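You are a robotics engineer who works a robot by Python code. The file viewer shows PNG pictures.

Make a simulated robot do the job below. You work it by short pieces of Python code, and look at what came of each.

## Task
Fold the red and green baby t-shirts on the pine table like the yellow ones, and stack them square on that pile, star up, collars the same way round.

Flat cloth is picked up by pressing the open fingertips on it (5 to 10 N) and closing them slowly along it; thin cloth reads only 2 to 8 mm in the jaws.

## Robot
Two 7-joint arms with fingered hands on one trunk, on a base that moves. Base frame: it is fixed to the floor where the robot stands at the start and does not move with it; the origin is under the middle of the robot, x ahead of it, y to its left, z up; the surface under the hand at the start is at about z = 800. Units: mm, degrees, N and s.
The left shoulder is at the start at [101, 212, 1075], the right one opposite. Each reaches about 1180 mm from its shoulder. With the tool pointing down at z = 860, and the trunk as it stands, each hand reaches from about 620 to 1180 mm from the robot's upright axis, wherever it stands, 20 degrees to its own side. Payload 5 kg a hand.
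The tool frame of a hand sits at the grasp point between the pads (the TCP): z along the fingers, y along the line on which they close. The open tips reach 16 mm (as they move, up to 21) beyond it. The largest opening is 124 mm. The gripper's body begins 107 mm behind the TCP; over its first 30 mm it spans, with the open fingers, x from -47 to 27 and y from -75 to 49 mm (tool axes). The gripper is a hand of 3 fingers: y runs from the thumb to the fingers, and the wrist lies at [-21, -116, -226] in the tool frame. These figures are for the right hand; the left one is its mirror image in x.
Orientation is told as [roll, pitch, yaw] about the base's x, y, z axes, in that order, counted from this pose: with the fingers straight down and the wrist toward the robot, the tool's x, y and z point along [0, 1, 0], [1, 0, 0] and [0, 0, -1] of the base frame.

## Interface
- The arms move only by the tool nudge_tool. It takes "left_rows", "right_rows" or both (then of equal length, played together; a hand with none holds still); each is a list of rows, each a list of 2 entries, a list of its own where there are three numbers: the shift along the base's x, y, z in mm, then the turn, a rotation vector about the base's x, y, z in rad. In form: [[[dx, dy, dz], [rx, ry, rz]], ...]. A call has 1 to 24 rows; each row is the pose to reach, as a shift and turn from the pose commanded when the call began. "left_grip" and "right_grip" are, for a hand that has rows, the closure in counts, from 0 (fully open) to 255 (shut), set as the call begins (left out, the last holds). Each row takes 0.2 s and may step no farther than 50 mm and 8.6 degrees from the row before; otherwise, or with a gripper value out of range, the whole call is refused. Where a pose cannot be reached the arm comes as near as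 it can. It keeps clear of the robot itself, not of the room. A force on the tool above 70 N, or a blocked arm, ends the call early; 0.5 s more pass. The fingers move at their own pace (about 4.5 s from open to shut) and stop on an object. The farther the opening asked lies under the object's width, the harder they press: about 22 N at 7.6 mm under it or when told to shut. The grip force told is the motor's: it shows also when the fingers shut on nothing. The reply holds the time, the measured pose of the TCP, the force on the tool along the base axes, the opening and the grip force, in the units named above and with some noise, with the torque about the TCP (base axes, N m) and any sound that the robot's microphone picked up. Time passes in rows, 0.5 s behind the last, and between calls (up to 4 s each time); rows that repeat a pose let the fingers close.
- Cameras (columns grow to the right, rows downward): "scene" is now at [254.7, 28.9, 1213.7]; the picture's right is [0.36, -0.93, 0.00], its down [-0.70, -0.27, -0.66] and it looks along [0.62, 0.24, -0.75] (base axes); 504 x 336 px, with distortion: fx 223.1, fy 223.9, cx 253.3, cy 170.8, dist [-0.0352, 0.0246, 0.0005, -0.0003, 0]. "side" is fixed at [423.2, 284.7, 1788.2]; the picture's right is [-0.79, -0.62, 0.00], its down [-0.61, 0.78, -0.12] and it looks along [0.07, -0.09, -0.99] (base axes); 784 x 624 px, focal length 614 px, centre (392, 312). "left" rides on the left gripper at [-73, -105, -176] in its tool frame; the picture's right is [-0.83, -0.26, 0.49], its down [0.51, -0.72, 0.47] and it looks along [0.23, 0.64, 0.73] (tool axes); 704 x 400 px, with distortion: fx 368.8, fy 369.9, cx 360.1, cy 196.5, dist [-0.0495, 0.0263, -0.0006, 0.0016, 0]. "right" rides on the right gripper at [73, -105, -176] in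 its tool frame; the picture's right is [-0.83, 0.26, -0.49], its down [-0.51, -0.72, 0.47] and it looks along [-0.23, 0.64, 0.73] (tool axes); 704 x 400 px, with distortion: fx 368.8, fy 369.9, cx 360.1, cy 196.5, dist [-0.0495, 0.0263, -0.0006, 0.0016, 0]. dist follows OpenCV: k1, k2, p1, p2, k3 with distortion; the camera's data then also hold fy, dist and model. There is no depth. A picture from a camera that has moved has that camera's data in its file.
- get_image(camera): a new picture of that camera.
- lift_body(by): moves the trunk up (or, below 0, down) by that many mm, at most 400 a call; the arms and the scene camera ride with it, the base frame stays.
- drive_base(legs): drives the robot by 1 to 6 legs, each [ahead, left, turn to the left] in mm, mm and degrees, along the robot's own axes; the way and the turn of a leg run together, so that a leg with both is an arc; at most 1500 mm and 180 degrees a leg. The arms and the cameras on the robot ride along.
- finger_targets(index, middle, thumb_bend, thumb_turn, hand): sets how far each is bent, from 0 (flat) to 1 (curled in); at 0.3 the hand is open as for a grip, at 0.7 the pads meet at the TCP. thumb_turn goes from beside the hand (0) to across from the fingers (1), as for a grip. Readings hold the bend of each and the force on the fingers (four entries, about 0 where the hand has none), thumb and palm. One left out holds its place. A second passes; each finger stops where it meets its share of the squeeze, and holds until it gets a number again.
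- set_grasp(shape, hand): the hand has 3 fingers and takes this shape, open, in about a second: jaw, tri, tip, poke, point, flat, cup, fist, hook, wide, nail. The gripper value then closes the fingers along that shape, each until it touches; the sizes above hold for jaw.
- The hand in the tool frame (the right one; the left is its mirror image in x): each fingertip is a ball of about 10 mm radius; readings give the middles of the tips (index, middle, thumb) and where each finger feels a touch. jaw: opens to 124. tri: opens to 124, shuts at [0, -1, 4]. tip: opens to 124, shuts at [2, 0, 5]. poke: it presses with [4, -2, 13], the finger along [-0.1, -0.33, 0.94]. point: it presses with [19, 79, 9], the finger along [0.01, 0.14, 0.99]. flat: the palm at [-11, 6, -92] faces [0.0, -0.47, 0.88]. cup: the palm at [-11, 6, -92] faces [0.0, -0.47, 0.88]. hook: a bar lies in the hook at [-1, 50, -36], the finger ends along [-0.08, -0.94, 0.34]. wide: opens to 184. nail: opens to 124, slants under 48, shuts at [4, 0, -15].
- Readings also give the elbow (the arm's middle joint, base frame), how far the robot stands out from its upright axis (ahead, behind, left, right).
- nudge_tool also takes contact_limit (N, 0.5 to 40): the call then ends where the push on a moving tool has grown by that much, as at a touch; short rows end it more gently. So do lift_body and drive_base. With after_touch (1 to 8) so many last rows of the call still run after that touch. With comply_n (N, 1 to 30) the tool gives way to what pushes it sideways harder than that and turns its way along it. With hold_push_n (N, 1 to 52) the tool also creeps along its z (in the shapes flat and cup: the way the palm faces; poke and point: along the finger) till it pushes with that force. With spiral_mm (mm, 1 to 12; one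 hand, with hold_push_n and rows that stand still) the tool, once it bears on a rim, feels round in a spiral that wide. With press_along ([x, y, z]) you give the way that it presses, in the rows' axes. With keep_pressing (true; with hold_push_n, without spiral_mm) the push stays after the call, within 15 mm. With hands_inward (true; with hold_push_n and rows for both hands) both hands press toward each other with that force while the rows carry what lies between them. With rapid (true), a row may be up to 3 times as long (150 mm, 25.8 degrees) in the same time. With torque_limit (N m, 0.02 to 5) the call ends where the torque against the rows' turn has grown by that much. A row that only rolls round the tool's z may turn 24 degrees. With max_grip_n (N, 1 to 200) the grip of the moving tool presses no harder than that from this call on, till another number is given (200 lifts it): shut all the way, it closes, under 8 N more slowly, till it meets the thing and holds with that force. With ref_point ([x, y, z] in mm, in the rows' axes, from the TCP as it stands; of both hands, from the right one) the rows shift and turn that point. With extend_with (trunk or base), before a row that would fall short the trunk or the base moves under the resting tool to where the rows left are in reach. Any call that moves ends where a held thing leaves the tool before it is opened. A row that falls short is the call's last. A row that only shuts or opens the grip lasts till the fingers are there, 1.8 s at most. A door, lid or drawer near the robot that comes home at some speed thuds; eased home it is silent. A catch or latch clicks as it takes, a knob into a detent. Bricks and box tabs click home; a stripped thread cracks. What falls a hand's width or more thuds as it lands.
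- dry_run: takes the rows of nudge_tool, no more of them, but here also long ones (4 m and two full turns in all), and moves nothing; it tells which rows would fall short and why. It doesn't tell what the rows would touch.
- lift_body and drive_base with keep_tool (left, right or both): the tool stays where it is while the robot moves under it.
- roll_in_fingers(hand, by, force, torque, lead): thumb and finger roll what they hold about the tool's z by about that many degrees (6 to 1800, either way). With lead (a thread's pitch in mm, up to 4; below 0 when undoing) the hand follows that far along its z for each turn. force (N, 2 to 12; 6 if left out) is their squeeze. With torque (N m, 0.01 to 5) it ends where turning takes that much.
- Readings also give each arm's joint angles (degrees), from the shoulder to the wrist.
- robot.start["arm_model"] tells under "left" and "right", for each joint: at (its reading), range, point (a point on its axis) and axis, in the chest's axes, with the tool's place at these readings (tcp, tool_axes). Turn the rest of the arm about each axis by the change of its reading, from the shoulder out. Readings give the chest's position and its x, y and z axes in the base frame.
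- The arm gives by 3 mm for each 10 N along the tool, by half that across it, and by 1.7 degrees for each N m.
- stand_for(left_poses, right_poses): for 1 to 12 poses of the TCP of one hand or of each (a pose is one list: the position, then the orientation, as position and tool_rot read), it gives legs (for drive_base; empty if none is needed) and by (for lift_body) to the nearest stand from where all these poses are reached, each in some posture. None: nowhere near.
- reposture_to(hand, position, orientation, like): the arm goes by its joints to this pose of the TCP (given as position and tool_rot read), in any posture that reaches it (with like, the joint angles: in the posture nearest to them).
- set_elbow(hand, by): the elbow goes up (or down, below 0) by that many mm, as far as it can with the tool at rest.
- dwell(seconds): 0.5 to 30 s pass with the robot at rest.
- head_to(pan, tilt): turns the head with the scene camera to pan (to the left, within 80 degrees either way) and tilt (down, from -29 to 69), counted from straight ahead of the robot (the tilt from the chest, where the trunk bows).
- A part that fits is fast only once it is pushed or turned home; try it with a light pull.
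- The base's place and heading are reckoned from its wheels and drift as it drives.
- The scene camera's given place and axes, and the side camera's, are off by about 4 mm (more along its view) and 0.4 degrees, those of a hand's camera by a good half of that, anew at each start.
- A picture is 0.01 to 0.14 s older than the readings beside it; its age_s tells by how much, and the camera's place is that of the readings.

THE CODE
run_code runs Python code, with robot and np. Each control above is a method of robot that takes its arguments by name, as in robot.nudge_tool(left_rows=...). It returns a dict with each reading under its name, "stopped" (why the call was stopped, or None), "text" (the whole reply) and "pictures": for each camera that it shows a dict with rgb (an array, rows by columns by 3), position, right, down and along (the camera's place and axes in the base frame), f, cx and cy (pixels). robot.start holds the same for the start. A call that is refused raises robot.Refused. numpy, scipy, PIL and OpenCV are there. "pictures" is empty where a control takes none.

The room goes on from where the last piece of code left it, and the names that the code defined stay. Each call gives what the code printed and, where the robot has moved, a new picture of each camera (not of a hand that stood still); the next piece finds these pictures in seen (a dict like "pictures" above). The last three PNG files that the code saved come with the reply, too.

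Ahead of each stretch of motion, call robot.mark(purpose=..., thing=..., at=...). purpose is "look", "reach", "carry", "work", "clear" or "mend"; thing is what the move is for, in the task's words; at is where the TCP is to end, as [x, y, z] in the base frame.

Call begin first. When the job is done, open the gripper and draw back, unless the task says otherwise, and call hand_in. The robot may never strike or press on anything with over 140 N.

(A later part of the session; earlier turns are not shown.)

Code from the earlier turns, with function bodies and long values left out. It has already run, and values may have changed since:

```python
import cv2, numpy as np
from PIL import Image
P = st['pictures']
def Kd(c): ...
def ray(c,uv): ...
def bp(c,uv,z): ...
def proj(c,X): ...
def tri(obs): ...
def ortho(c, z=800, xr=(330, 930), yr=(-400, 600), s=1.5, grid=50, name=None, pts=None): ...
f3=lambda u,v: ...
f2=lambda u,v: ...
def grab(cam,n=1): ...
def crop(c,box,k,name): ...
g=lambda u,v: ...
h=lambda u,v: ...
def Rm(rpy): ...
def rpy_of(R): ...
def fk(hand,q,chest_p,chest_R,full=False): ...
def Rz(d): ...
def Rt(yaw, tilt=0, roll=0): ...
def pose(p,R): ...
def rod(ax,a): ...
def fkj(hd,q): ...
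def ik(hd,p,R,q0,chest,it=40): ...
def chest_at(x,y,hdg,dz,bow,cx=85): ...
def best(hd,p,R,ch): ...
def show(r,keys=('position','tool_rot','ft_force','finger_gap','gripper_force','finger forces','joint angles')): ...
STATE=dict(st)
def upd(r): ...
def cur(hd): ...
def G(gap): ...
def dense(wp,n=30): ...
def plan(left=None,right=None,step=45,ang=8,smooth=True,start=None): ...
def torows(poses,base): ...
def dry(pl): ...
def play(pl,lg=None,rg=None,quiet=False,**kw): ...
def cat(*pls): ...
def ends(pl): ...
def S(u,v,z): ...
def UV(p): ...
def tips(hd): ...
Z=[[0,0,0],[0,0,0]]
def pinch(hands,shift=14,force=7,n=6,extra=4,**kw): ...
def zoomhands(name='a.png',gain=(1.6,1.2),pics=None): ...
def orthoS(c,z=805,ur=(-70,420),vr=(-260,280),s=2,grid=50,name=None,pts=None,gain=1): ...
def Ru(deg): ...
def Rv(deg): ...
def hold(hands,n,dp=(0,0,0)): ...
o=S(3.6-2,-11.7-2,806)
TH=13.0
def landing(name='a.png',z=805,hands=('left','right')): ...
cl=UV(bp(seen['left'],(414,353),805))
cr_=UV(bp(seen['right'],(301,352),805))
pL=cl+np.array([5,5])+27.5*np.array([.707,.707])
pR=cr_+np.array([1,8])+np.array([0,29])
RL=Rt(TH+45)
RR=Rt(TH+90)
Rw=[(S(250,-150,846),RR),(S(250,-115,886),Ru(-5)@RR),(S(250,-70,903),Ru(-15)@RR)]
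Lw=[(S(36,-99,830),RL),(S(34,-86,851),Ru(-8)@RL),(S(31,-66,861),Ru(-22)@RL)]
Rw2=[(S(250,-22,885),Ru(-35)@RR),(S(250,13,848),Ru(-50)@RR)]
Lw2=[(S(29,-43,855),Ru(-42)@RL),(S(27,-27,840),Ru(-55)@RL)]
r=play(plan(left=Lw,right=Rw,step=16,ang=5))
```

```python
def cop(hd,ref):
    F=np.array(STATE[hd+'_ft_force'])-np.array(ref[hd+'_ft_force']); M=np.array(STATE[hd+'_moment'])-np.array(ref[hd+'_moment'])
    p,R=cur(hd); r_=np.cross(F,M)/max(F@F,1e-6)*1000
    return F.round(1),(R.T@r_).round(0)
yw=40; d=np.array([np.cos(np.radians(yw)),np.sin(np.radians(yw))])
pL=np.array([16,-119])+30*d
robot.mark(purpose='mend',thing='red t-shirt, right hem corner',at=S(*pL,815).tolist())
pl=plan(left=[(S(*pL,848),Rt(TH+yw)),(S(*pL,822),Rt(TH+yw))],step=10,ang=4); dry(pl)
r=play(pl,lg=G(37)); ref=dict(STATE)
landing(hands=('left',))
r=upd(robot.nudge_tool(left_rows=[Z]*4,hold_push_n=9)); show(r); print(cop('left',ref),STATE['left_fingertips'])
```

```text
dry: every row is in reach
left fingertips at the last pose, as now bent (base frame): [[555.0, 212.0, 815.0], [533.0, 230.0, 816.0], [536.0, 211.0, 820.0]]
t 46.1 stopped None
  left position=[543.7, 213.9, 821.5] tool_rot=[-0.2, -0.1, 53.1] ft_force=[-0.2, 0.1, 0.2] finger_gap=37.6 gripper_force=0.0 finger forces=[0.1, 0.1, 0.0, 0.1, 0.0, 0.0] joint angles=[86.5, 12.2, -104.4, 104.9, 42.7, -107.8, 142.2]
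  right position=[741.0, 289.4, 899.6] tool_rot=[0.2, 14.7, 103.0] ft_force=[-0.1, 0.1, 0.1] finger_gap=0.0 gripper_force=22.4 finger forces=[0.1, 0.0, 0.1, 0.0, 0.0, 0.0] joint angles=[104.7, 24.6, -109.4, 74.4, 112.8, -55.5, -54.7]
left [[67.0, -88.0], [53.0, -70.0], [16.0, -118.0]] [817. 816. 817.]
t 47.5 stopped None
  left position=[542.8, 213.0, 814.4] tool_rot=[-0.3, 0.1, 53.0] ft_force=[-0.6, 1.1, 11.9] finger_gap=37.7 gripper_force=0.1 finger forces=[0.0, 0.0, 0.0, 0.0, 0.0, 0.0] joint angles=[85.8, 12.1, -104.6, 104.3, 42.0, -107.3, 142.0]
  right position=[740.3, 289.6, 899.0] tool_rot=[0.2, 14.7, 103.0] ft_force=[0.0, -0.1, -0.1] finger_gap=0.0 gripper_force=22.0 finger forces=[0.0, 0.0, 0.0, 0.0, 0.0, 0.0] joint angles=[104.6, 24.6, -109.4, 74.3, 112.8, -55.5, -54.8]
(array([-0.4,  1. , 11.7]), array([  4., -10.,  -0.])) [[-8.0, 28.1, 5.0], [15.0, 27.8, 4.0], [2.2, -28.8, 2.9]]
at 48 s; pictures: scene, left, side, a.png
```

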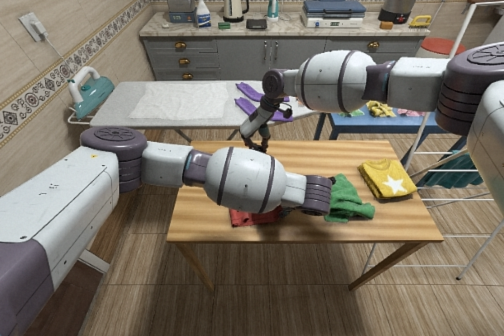

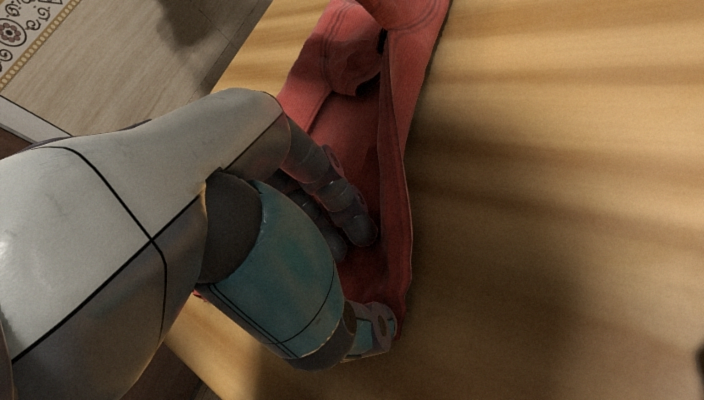

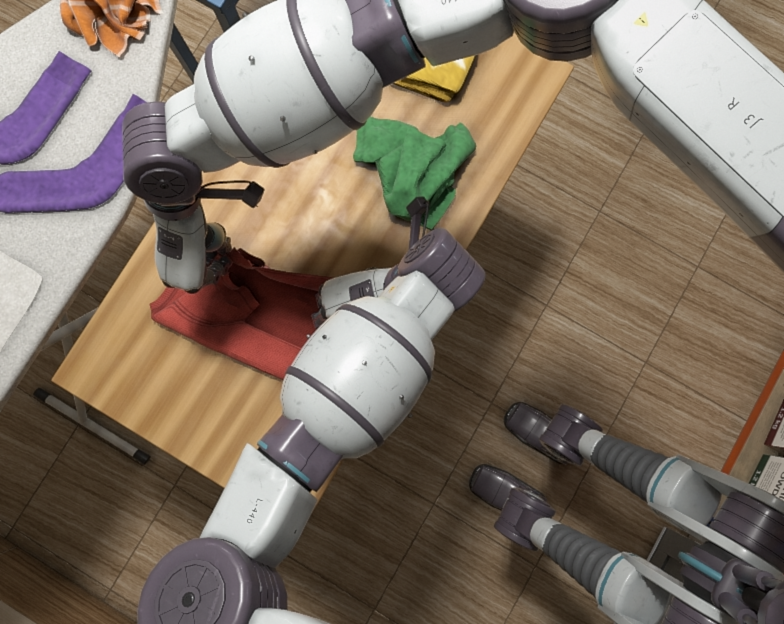

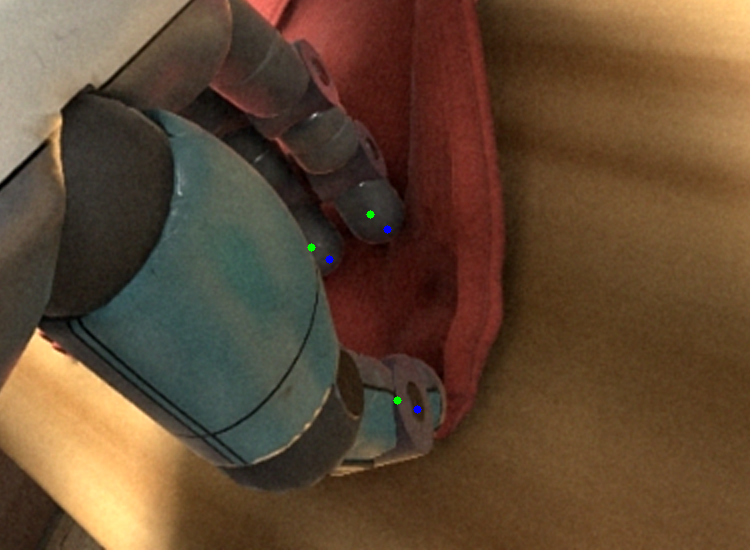

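```python
r=pinch(['left'],shift=18,force=9,n=7,extra=3)
print(STATE['left_fingertips'],UV(cur('left')[0]).round(0))
if STATE['left_fingertips'][2][1]<-8:
    RL=Rt(TH+40); u0,v0=UV(cur('left')[0])
    robot.mark(purpose='work',thing='red t-shirt, fold right side in',at=S(45,-62,853).tolist())
    r=play(plan(left=[(S(u0-2,v0+2,830),RL),(S(u0-6,-62,853),Ru(-20)@RL)],step=12,ang=5))
    print(STATE['left_fingertips'])
zoomhands('b.png',gain=(2.2,1.5))
```

```text
t 50.0 stopped None
  left position=[553.5, 227.5, 814.7] tool_rot=[-0.4, 0.0, 53.0] ft_force=[-0.5, -0.7, 8.0] finger_gap=0.0 gripper_force=22.1 finger forces=[0.0, 0.1, 0.0, 0.1, 0.0, 0.0] joint angles=[86.2, 13.6, -104.4, 104.2, 41.6, -106.2, 140.7]
  right position=[740.4, 289.5, 900.0] tool_rot=[0.2, 14.7, 103.0] ft_force=[0.0, -0.2, 0.0] finger_gap=0.0 gripper_force=21.9 finger forces=[0.0, 0.1, 0.0, 0.0, 0.1, 0.0] joint angles=[104.7, 24.6, -109.4, 74.4, 112.8, -55.5, -54.7]
[[-12.1, 4.9, 4.9], [14.7, 2.5, 5.6], [0.1, -11.3, 4.2]] [ 53. -89.]
t 52.5 stopped None
  left position=[541.2, 253.4, 849.0] tool_rot=[-15.1, 12.8, 51.4] ft_force=[-0.2, 0.1, 0.3] finger_gap=0.0 gripper_force=22.1 finger forces=[0.0, 0.0, 0.0, 0.1, 0.0, 0.1] joint angles=[85.1, 27.9, -99.5, 117.7, 37.2, -92.4, 144.8]
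  right position=[741.2, 289.5, 899.4] tool_rot=[0.2, 14.7, 103.0] ft_force=[-0.1, 0.0, 0.3] finger_gap=0.0 gripper_force=22.1 finger forces=[0.1, 0.0, 0.1, 0.0, 0.0, 0.1] joint angles=[104.9, 24.7, -109.3, 74.6, 112.7, -55.5, -54.6]
[[-11.9, 3.8, 4.8], [14.7, 2.5, 5.6], [0.1, -11.3, 4.2]]
at 53 s; pictures: scene, left, side, b.png
```

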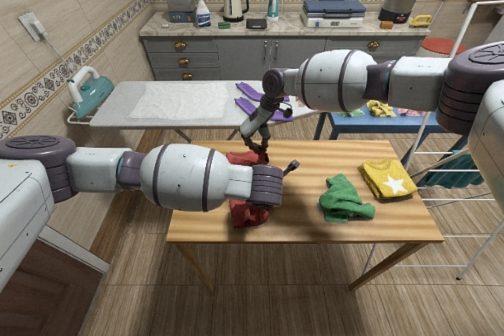

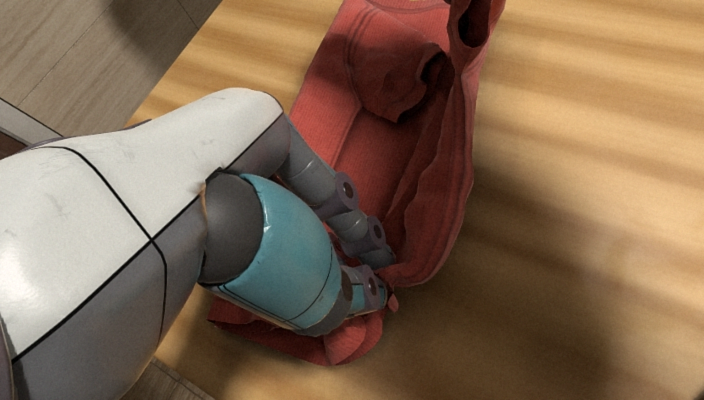

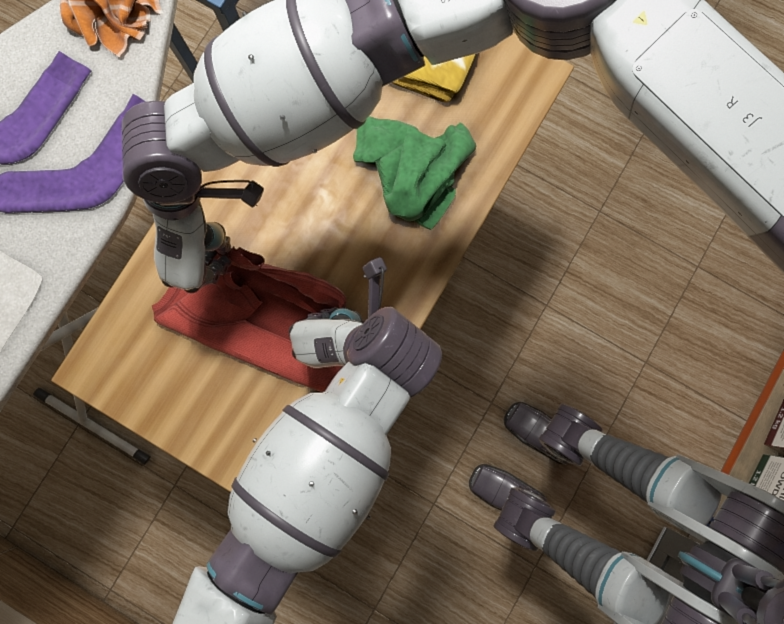

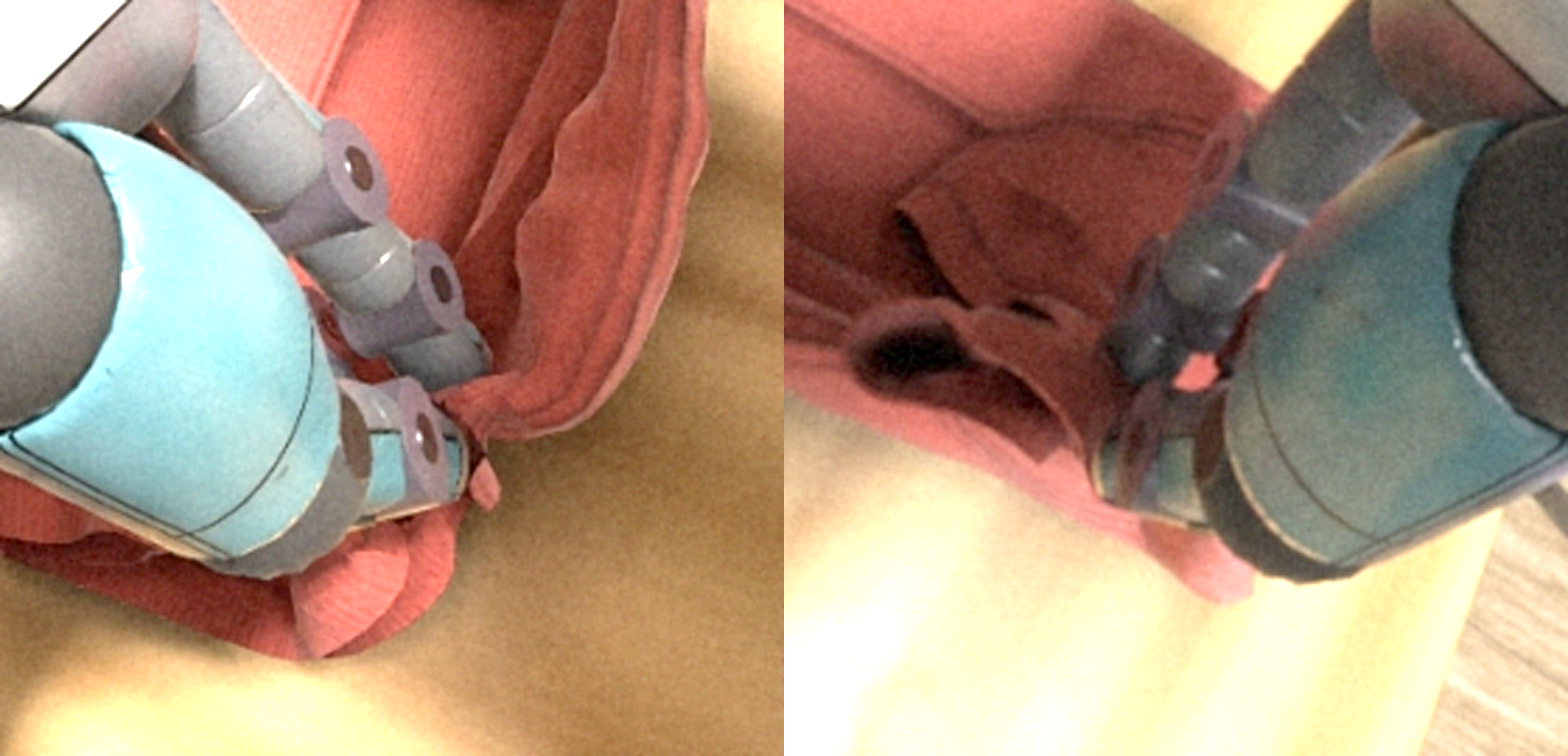

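```python
robot.mark(purpose='work',thing='red t-shirt, fold right side in',at=S(250,13,848).tolist())
Lw2=[(S(44,-44,846),Ru(-38)@RL),(S(42,-28,836),Ru(-52)@RL)]
r=play(plan(left=Lw2,right=Rw2,step=14,ang=4))
def tri3(ur=(-50,370),vr=(-130,130),z=810,name='a.png',gains=(1.6,1.2,1.2)):
    s=min(2,1560/3/(vr[1]-vr[0]))
    Image.fromarray(np.hstack([orthoS(grab(c,2),z,ur=ur,vr=vr,gain=g_,s=s) for c,g_ in zip(('left','right','side'),gains)])).save(name)
tri3()
```

```text
t 55.6 stopped None
  left position=[529.5, 284.1, 835.5] tool_rot=[-44.3, 30.2, 40.4] ft_force=[-0.5, 0.1, 0.5] finger_gap=0.0 gripper_force=22.0 finger forces=[0.0, 0.1, 0.1, 0.0, 0.0, 0.0] joint angles=[73.6, 46.9, -95.5, 122.4, 21.8, -54.9, 151.9]
  right position=[721.9, 371.6, 847.3] tool_rot=[-0.3, 50.0, 103.0] ft_force=[-0.1, -0.3, 0.5] finger_gap=0.0 gripper_force=21.8 finger forces=[0.0, 0.0, 0.0, 0.1, 0.0, 0.0] joint angles=[102.2, -1.6, -118.4, 57.0, 93.3, -74.0, -35.3]
at 56 s; pictures: scene, right, left, side, a.png
```

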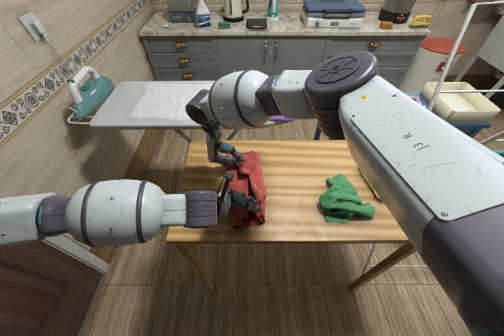

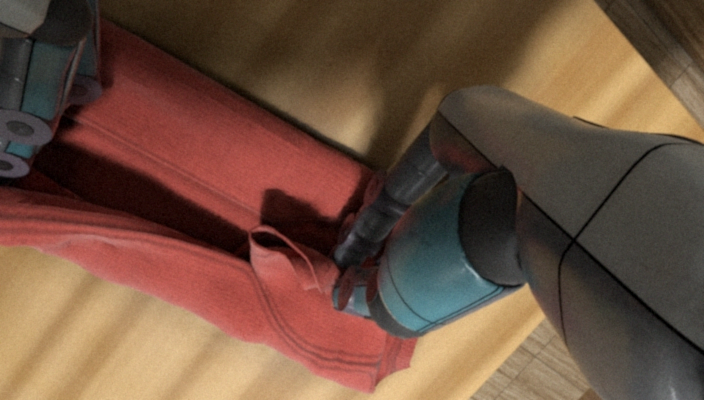

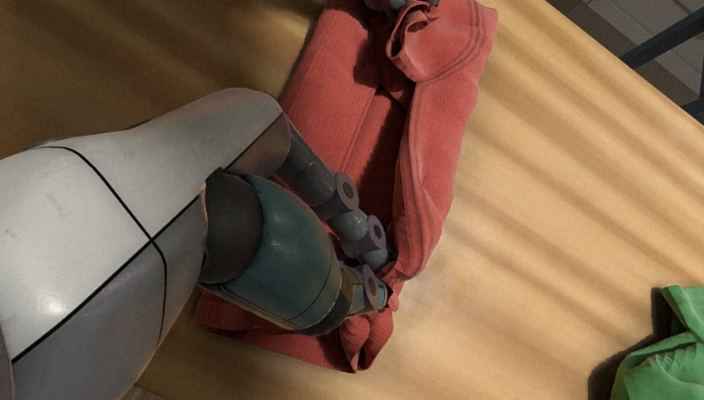

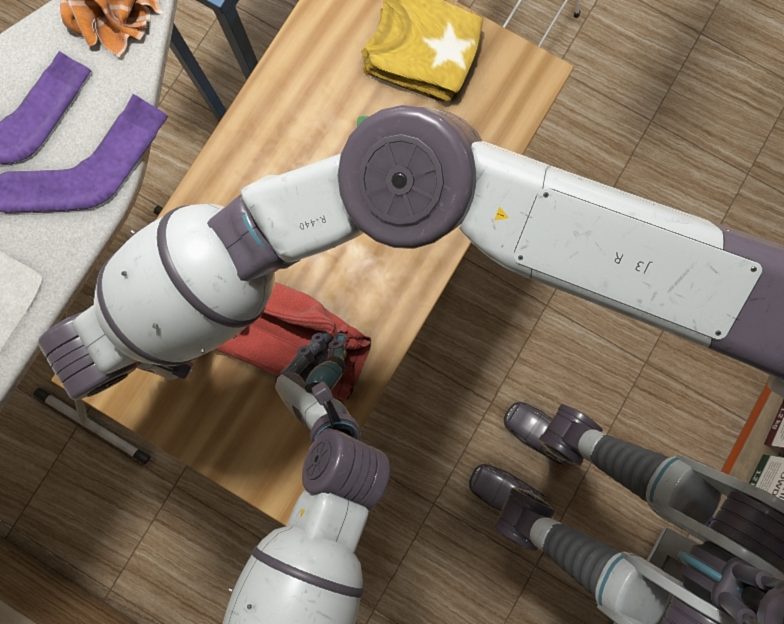

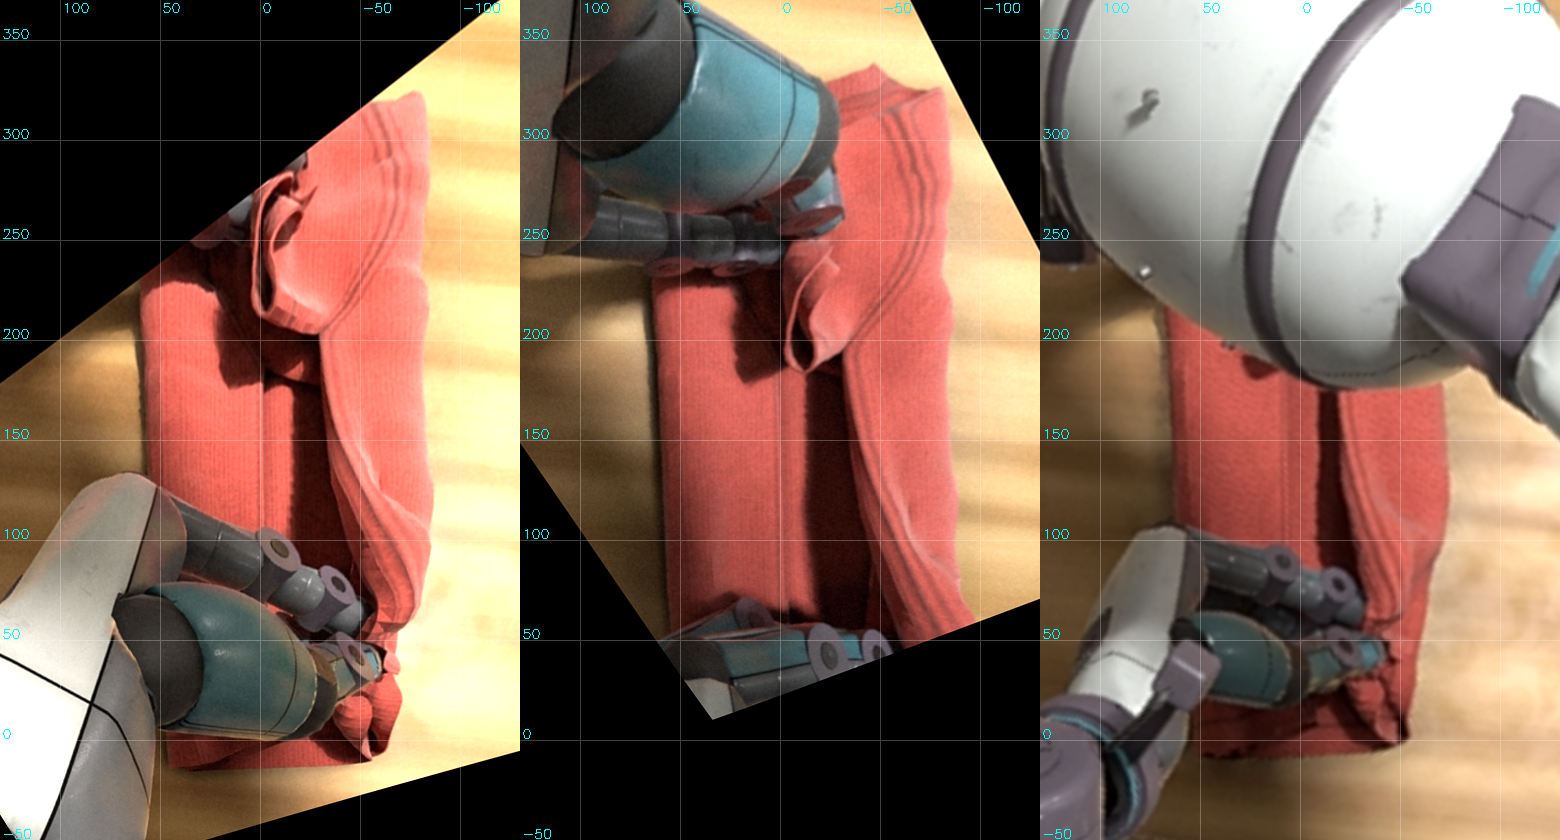

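```python
r=play(plan(right=[(S(250,25,847),Ru(-52)@RR)],step=8),quiet=True)
p1=hold(['left','right'],5,(0,0,7))
p2=plan(right=[(S(250,55,868),Ru(-50)@RR),(S(260,60,930),Ru(-30)@RR)],left=[(S(38,-5,858),Ru(-52)@RL),(S(25,40,915),Ru(-45)@RL)],step=18,ang=5,start=ends(p1))
robot.mark(purpose='clear',thing='red t-shirt, right flap',at=S(260,60,930).tolist())
r=play(cat(p1,p2),lg=G(28),rg=G(28))
tri3()
```

```text
t 61.1 stopped None
  left position=[497.7, 345.6, 915.4] tool_rot=[-37.8, 27.2, 43.3] ft_force=[-0.5, 0.1, 0.7] finger_gap=27.0 gripper_force=0.0 finger forces=[0.0, 0.1, 0.1, 0.0, 0.0, 0.0] joint angles=[81.8, 55.6, -95.2, 133.5, 31.9, -63.3, 146.3]
  right position=[722.0, 418.1, 930.6] tool_rot=[0.0, 29.7, 102.8] ft_force=[0.1, -0.1, 0.3] finger_gap=27.7 gripper_force=0.1 finger forces=[0.0, 0.0, 0.0, 0.0, 0.0, 0.0] joint angles=[93.1, 7.8, -84.7, 64.9, 80.5, -81.3, -38.8]
at 61 s; pictures: scene, right, left, side, a.png
```

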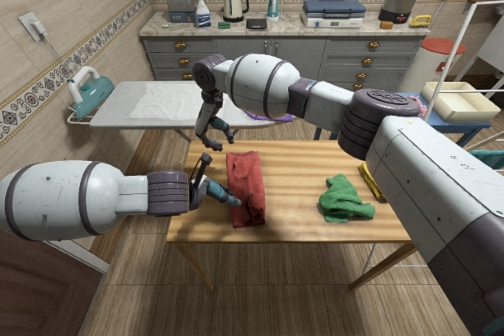

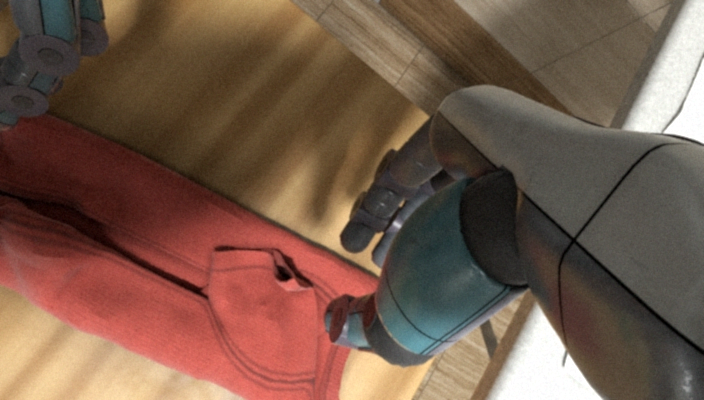

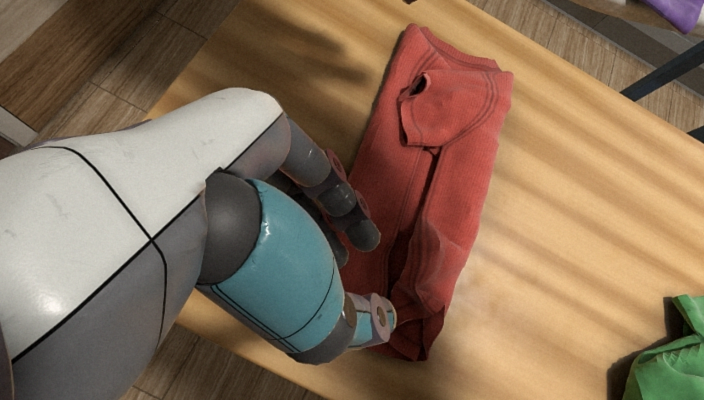

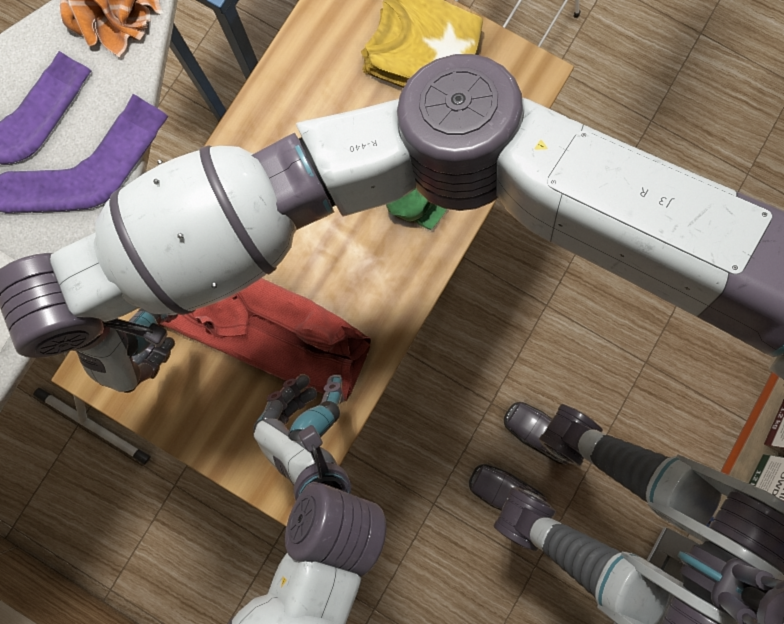

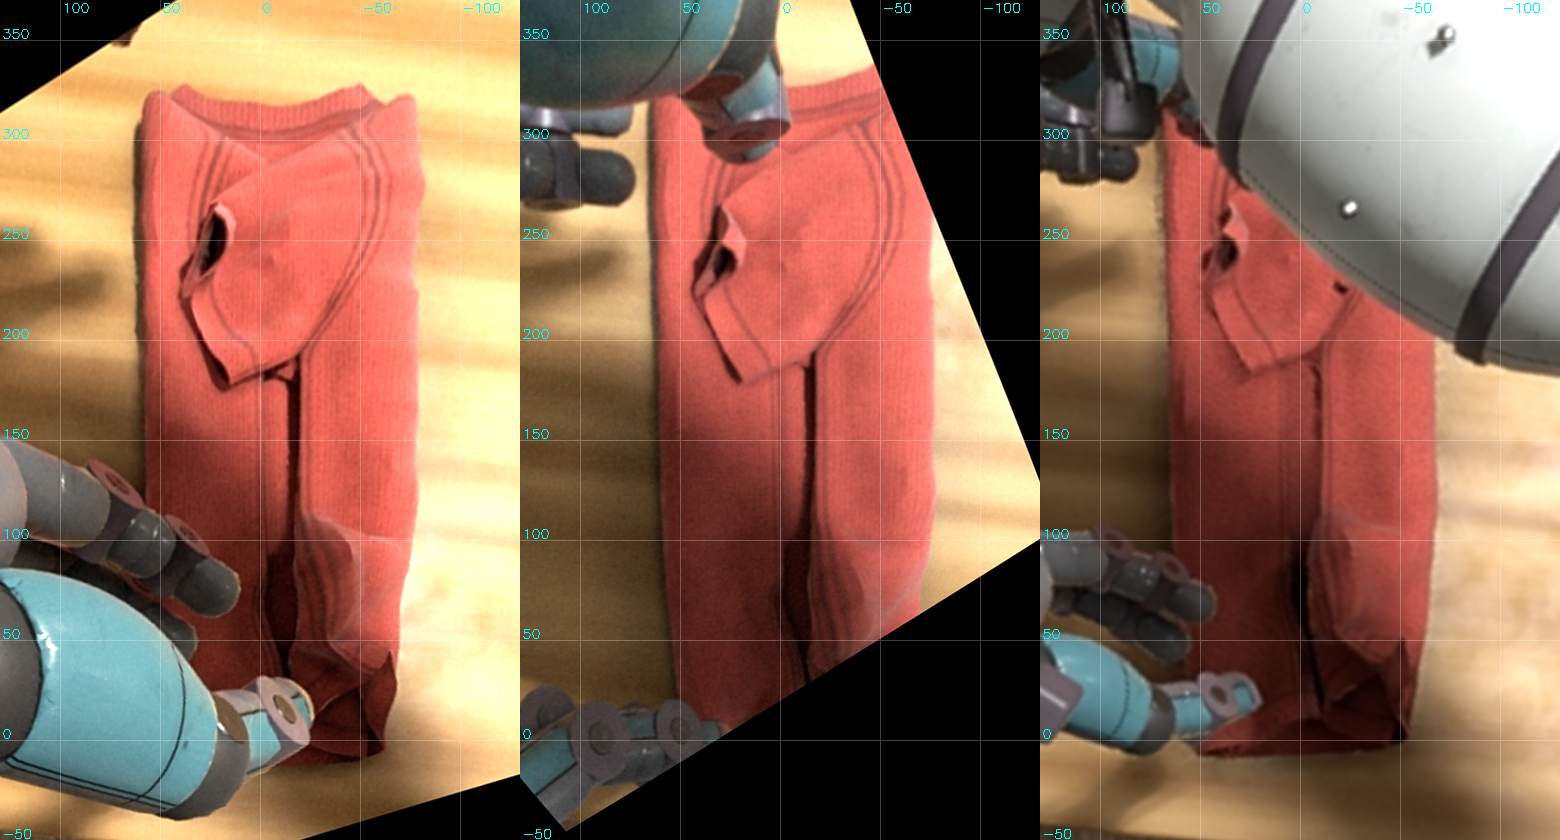

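```python
cl=grab('left',4); cs=grab('side',4); cn=grab('scene',4)
def crop2(c,box,k,gain=1.5):
    im=c['rgb'][box[1]:box[3],box[0]:box[2]]; im=cv2.resize(im,None,fx=k,fy=k,interpolation=cv2.INTER_CUBIC)
    return np.clip(255*(im/255.*gain)**0.8,0,255).astype(np.uint8)
Image.fromarray(np.hstack([crop2(cl,(340,190,500,370),4.5,1.8),crop2(cs,(290,310,380,400),9,1.8)])).save('a.png')
Image.fromarray(crop2(P['scene'],(380,0,504,336),3,1)).save('b.png')
```

```text
at 61 s; pictures: a.png, b.png
```

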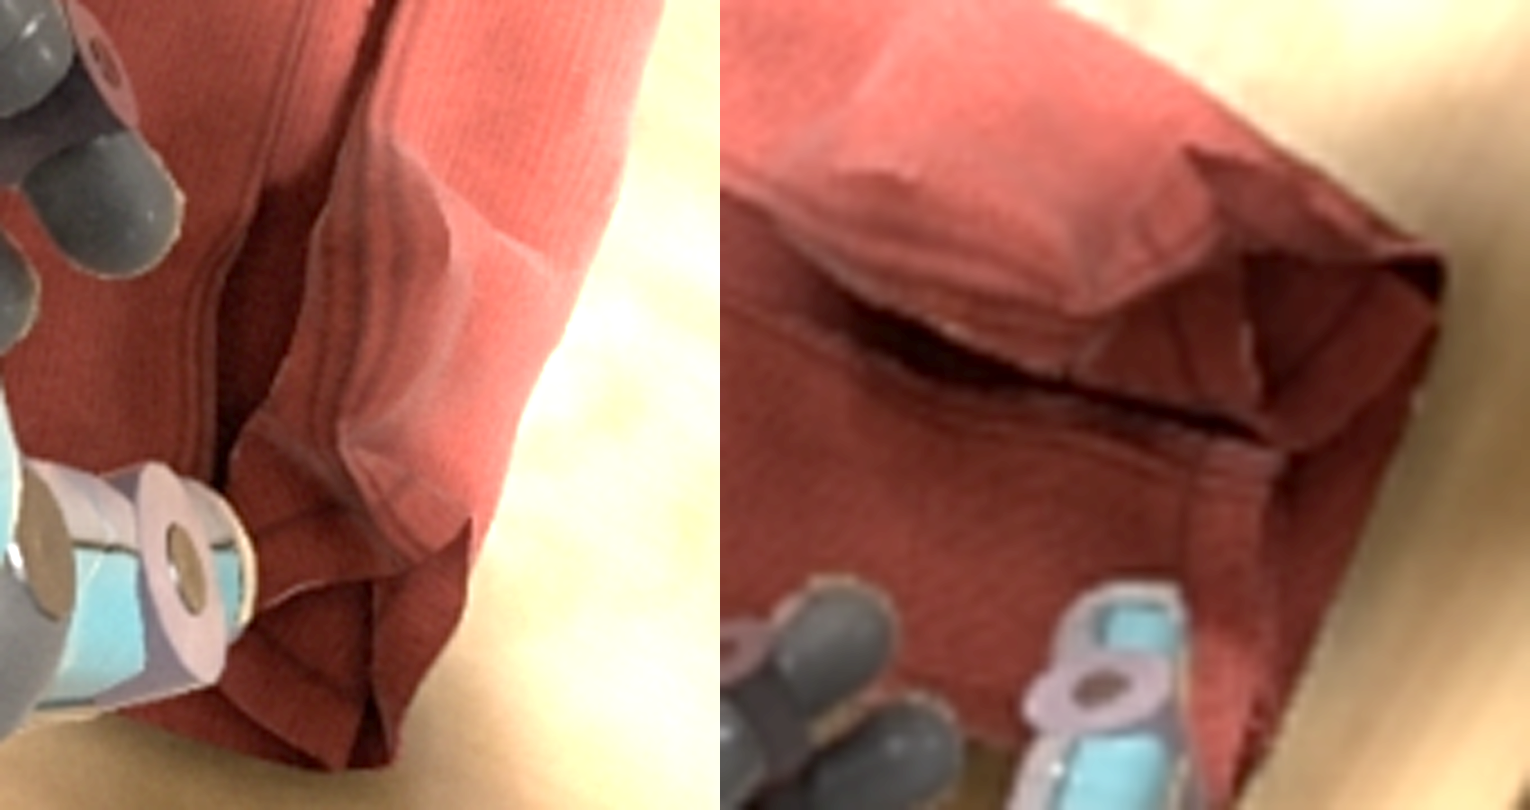

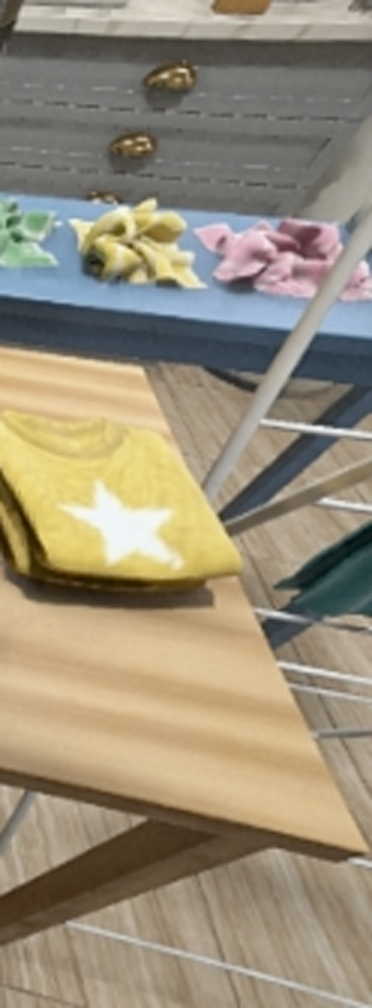

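```python
def plane(c,a,b):
    D=ray(c,[a,b]); n=np.cross(D[0],D[1]); n/=np.linalg.norm(n); return n,n@c['position']
def onplane(c,uv,pl_):
    d=ray(c,uv)[0]; t=(pl_[1]-pl_[0]@c['position'])/(pl_[0]@d); return (c['position']+t*d).round(0)
pA=plane(P['scene'],(448,167),(502.7,71.7))
print('pole',[onplane(cn,uv,pA) for uv in [(408,165),(438,83),(467,2)]])
print('foot', bp(P['side'],[(577,14)],0).round(0), bp(cn,[(458,278),(366,272)],0).round(0))
Image.fromarray(crop2(cn,(300,0,504,336),3,1)).save('b.png')
print(cn['position'],STATE['chest position'],STATE['robot x, y, heading'])
```

```text
pole [array([ 859., -331.,  777.]), array([ 981., -314., 1082.]), array([1141., -340., 1278.])]
foot [[ 677. -966.    0.]] [[ 692. -973.    0.]
 [ 650. -411.    0.]]
[ 147.5  245.  1487. ] [6.7, 225.8, 1335.1] [-18.2, 226.0, 7.9]
at 61 s; pictures: b.png
```

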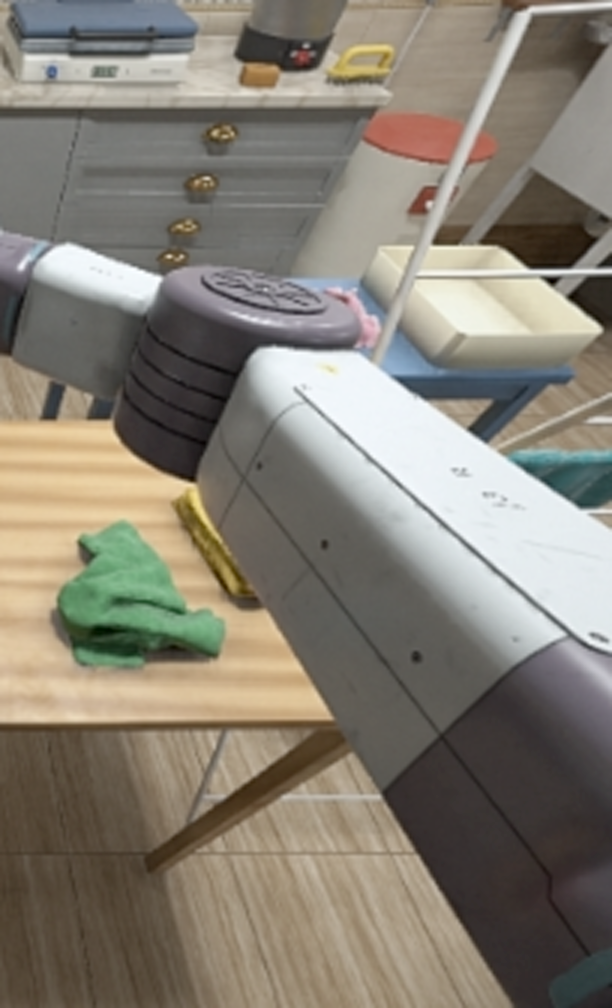

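```python
nrm=np.array([-np.sin(np.radians(6)),np.cos(np.radians(6)),0]); pS=(nrm,nrm@np.array([650,-411,0]))
print('pole A now',[onplane(cn,uv,pS) for uv in [(366,272),(374,245),(408,165),(438,83),(474,5)]])
print('pole A start',[onplane(P['scene'],uv,pS) for uv in [(448,167),(502.7,71.7),(366,303),(390,265)]])
print('pole B now',[onplane(cn,uv,pS) for uv in [(425,195),(504,168),(468,150),(504,134)]])
print('pole B start',[onplane(P['scene'],uv,pS) for uv in [(456,176),(504,154)]])
```

```text
pole A now [array([ 650., -411.,    0.]), array([ 747., -401.,  195.]), array([ 923., -382.,  713.]), array([1060., -368., 1043.]), array([1132., -360., 1272.])]
pole A start [array([ 931., -382.,  689.]), array([1038., -370.,  946.]), array([ 678., -408.,  -43.]), array([ 769., -398.,  240.])]
pole B now [array([ 755., -400.,  715.]), array([ 653., -411., 1006.]), array([ 768., -399.,  965.]), array([ 729., -403., 1067.])]
pole B start [array([ 880., -387.,  702.]), array([ 831., -392.,  841.])]
at 61 s; pictures: none, as the robot has not moved
```

```python
oS,THS=o.copy(),TH
hemc=S(-8,-3,805); colc=S(328,-5,805); press0=S(115,-3,805)
e1=bp(cs,f2(601,1066),800); e2=bp(cs,f2(1147,131),800); print(e1,e2,np.degrees(np.arctan2(e2[0]-e1[0],e1[1]-e2[1])))
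TH=7.7; ev=np.array([-np.sin(np.radians(TH)),np.cos(np.radians(TH)),0]); eu=np.array([ev[1],-ev[0],0])
o=e1+np.array([-2,-2,0]); o=o+ev*((hemc-o)@ev); print('origin',o,UV(hemc),UV(colc),UV(press0))
print('edge by hand cam',UV(bp(cl,[(140,390),(165,400)],800)).round(0))
tri3(ur=(-60,400),vr=(-130,150),z=800)
for tl in (-35,-45):
    w=[(S(-60,10,880),Rt(TH+10,-15)),(S(-20,0,803),Rt(TH,tl)),(S(40,0,930),Rt(TH,-20)),(S(130,0,965),Rt(TH,10)),(S(270,0,850),Rt(TH,50))]
    dry(plan(left=w[:2])); dry(plan(left=w))
```

```text
[392.53952277 554.3556903  800.        ] [ 513.37945197 -327.65088223  800.        ] 7.801278952605058
origin [425.92259665 290.65683192 800.        ] [4.96901168e+01 5.15143483e-14] [384.4383566   29.04506799] [172.16425471  11.36158226]
edge by hand cam [[-52. 137.]
 [-51. 117.]]
dry: every row is in reach
left fingertips at the last pose, as now bent (base frame): [[430.0, 282.0, 813.0], [426.0, 307.0, 813.0], [388.0, 286.0, 786.0]]
dry: left hand would fall short: row 20, 21, 22, 23 (row 20: the arm would meet the other arm; short by 29.0 mm and 6.0 degrees; the last pose is in reach with the trunk moved by -250.0 mm; with extend_with the robot looks for a place from which the rows are in reach)
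left fingertips at the last pose, as now bent (base frame): [[706.0, 320.0, 829.0], [703.0, 345.0, 829.0], [675.0, 324.0, 867.0]]
dry: every row is in reach
left fingertips at the last pose, as now bent (base frame): [[428.0, 282.0, 817.0], [424.0, 307.0, 817.0], [392.0, 286.0, 783.0]]
dry: left hand would fall short: row 21, 22, 23, 24 (row 21: the arm would meet the other arm; short by 26.0 mm and 6.0 degrees; the last pose is in reach with the trunk moved by -250.0 mm; with extend_with the robot looks for a place from which the rows are in reach)
left fingertips at the last pose, as now bent (base frame): [[706.0, 320.0, 829.0], [703.0, 345.0, 829.0], [675.0, 324.0, 867.0]]
at 61 s; pictures: scene, side, a.png
```

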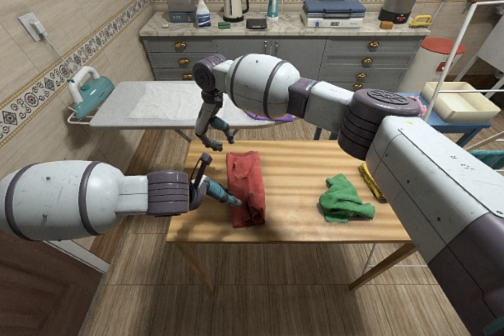

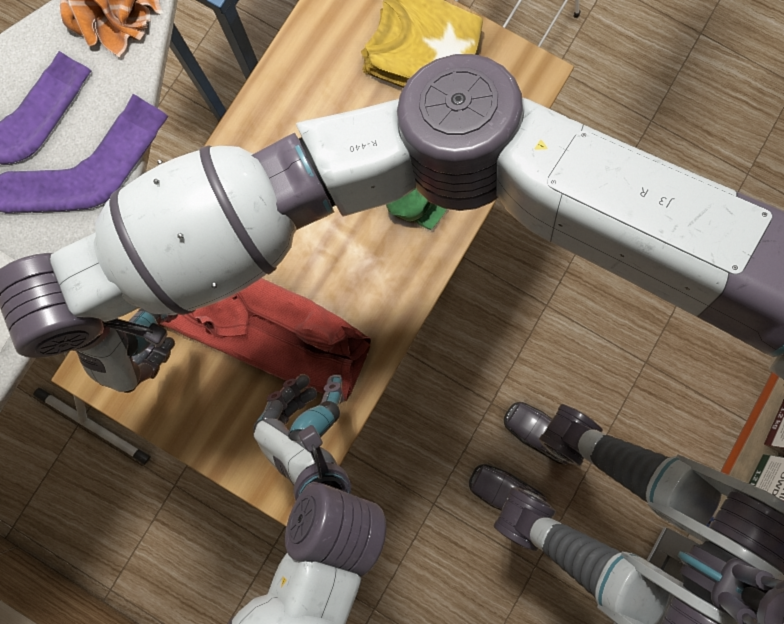

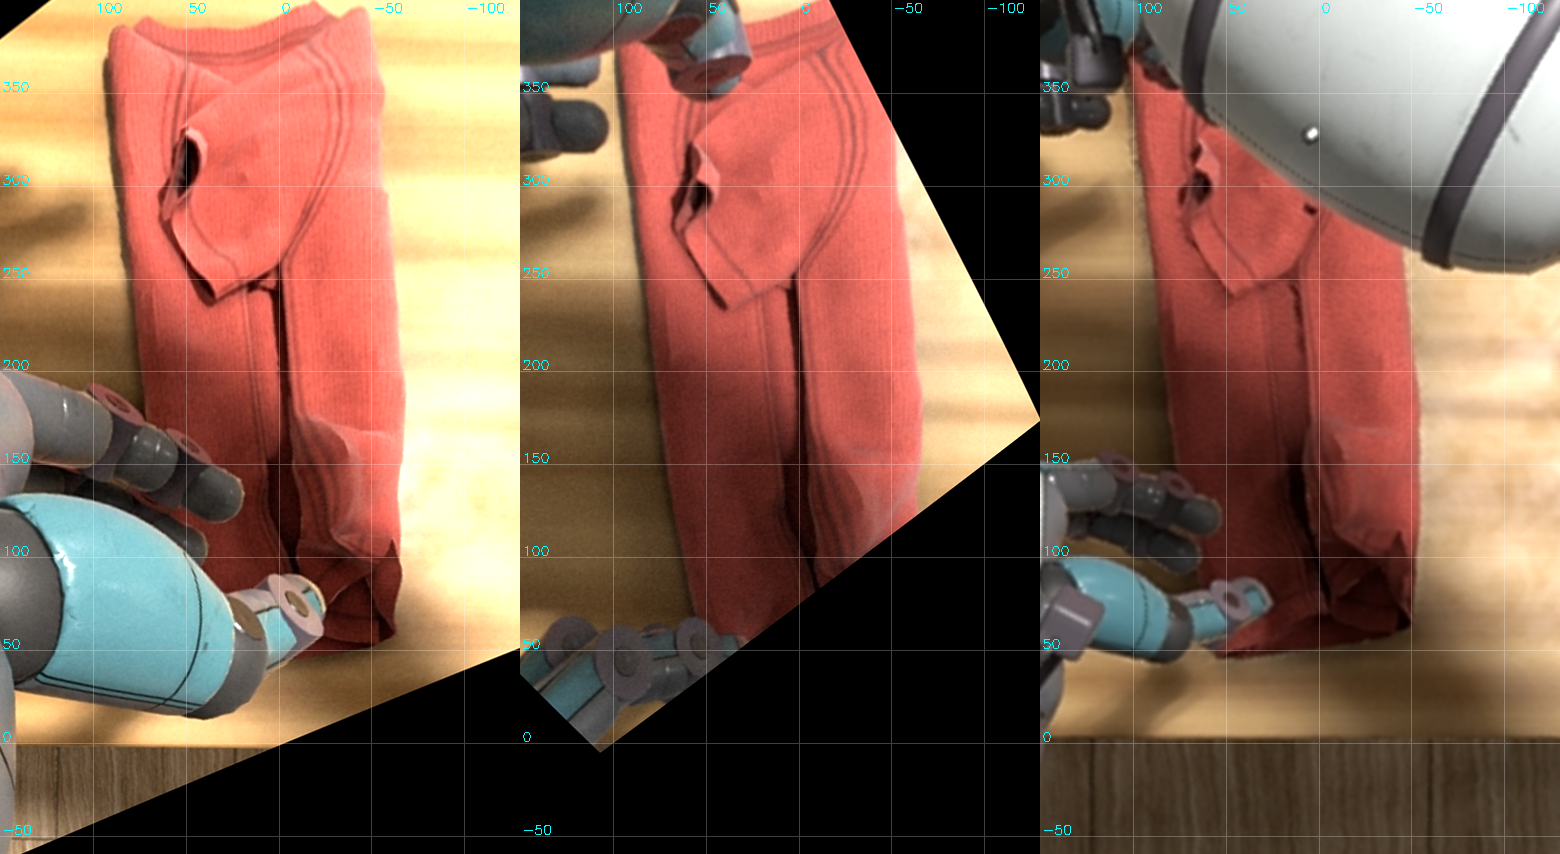

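```python
RLe=Rt(TH,-45); RRp=Rt(TH+95)
pl=plan(left=[(S(20,25,915),Rt(TH+22,-5)),(S(-12,3,860),Rt(TH+5,-35)),(S(1,1,817),RLe)],
        right=[(S(270,50,925),Rt(TH+95,15)),(S(195,15,880),RRp),(S(185,12,838),RRp)],step=30,ang=7)
dry(pl)
robot.mark(purpose='reach',thing='red t-shirt, hem',at=S(1,1,817).tolist())
r=play(pl,lg=G(60),rg=G(52)); ref=dict(STATE)
for hd in ('left','right'): print(hd,UV(tips(hd)).round(0).tolist(),tips(hd)[:,2].round(0))
print(STATE['left_elbow'],STATE['stands out'])
```

```text
dry: every row is in reach
left fingertips at the last pose, as now bent (base frame): [[448.0, 286.0, 831.0], [445.0, 311.0, 831.0], [412.0, 290.0, 797.0]]
right fingertips at the last pose, as now bent (base frame): [[595.0, 349.0, 834.0], [617.0, 355.0, 835.0], [613.0, 304.0, 835.0]]
t 68.7 stopped None
  left position=[427.8, 292.4, 817.4] tool_rot=[-0.1, -45.1, 7.7] ft_force=[0.1, -1.1, -0.5] finger_gap=56.3 gripper_force=0.0 finger forces=[0.0, 0.0, 0.1, 0.1, 0.0, 0.1] joint angles=[18.6, 33.8, -68.4, 123.7, -68.0, -72.6, 85.3]
  right position=[607.4, 327.4, 838.4] tool_rot=[0.1, 0.3, 102.5] ft_force=[0.1, -0.1, 0.2] finger_gap=50.8 gripper_force=0.1 finger forces=[0.1, 0.1, 0.1, 0.1, 0.0, 0.0] joint angles=[73.8, 33.1, -75.2, 93.0, 87.6, -59.1, -45.5]
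left [[32.0, -8.0], [34.0, 18.0], [-24.0, 2.0]] [842. 842. 786.]
right [[174.0, 46.0], [197.0, 49.0], [188.0, -24.0]] [834. 832. 835.]
[-11.9, 677.8, 913.0] [730.0, 260.0, 540.0, 530.0]
at 69 s; pictures: scene, right, left, side
```

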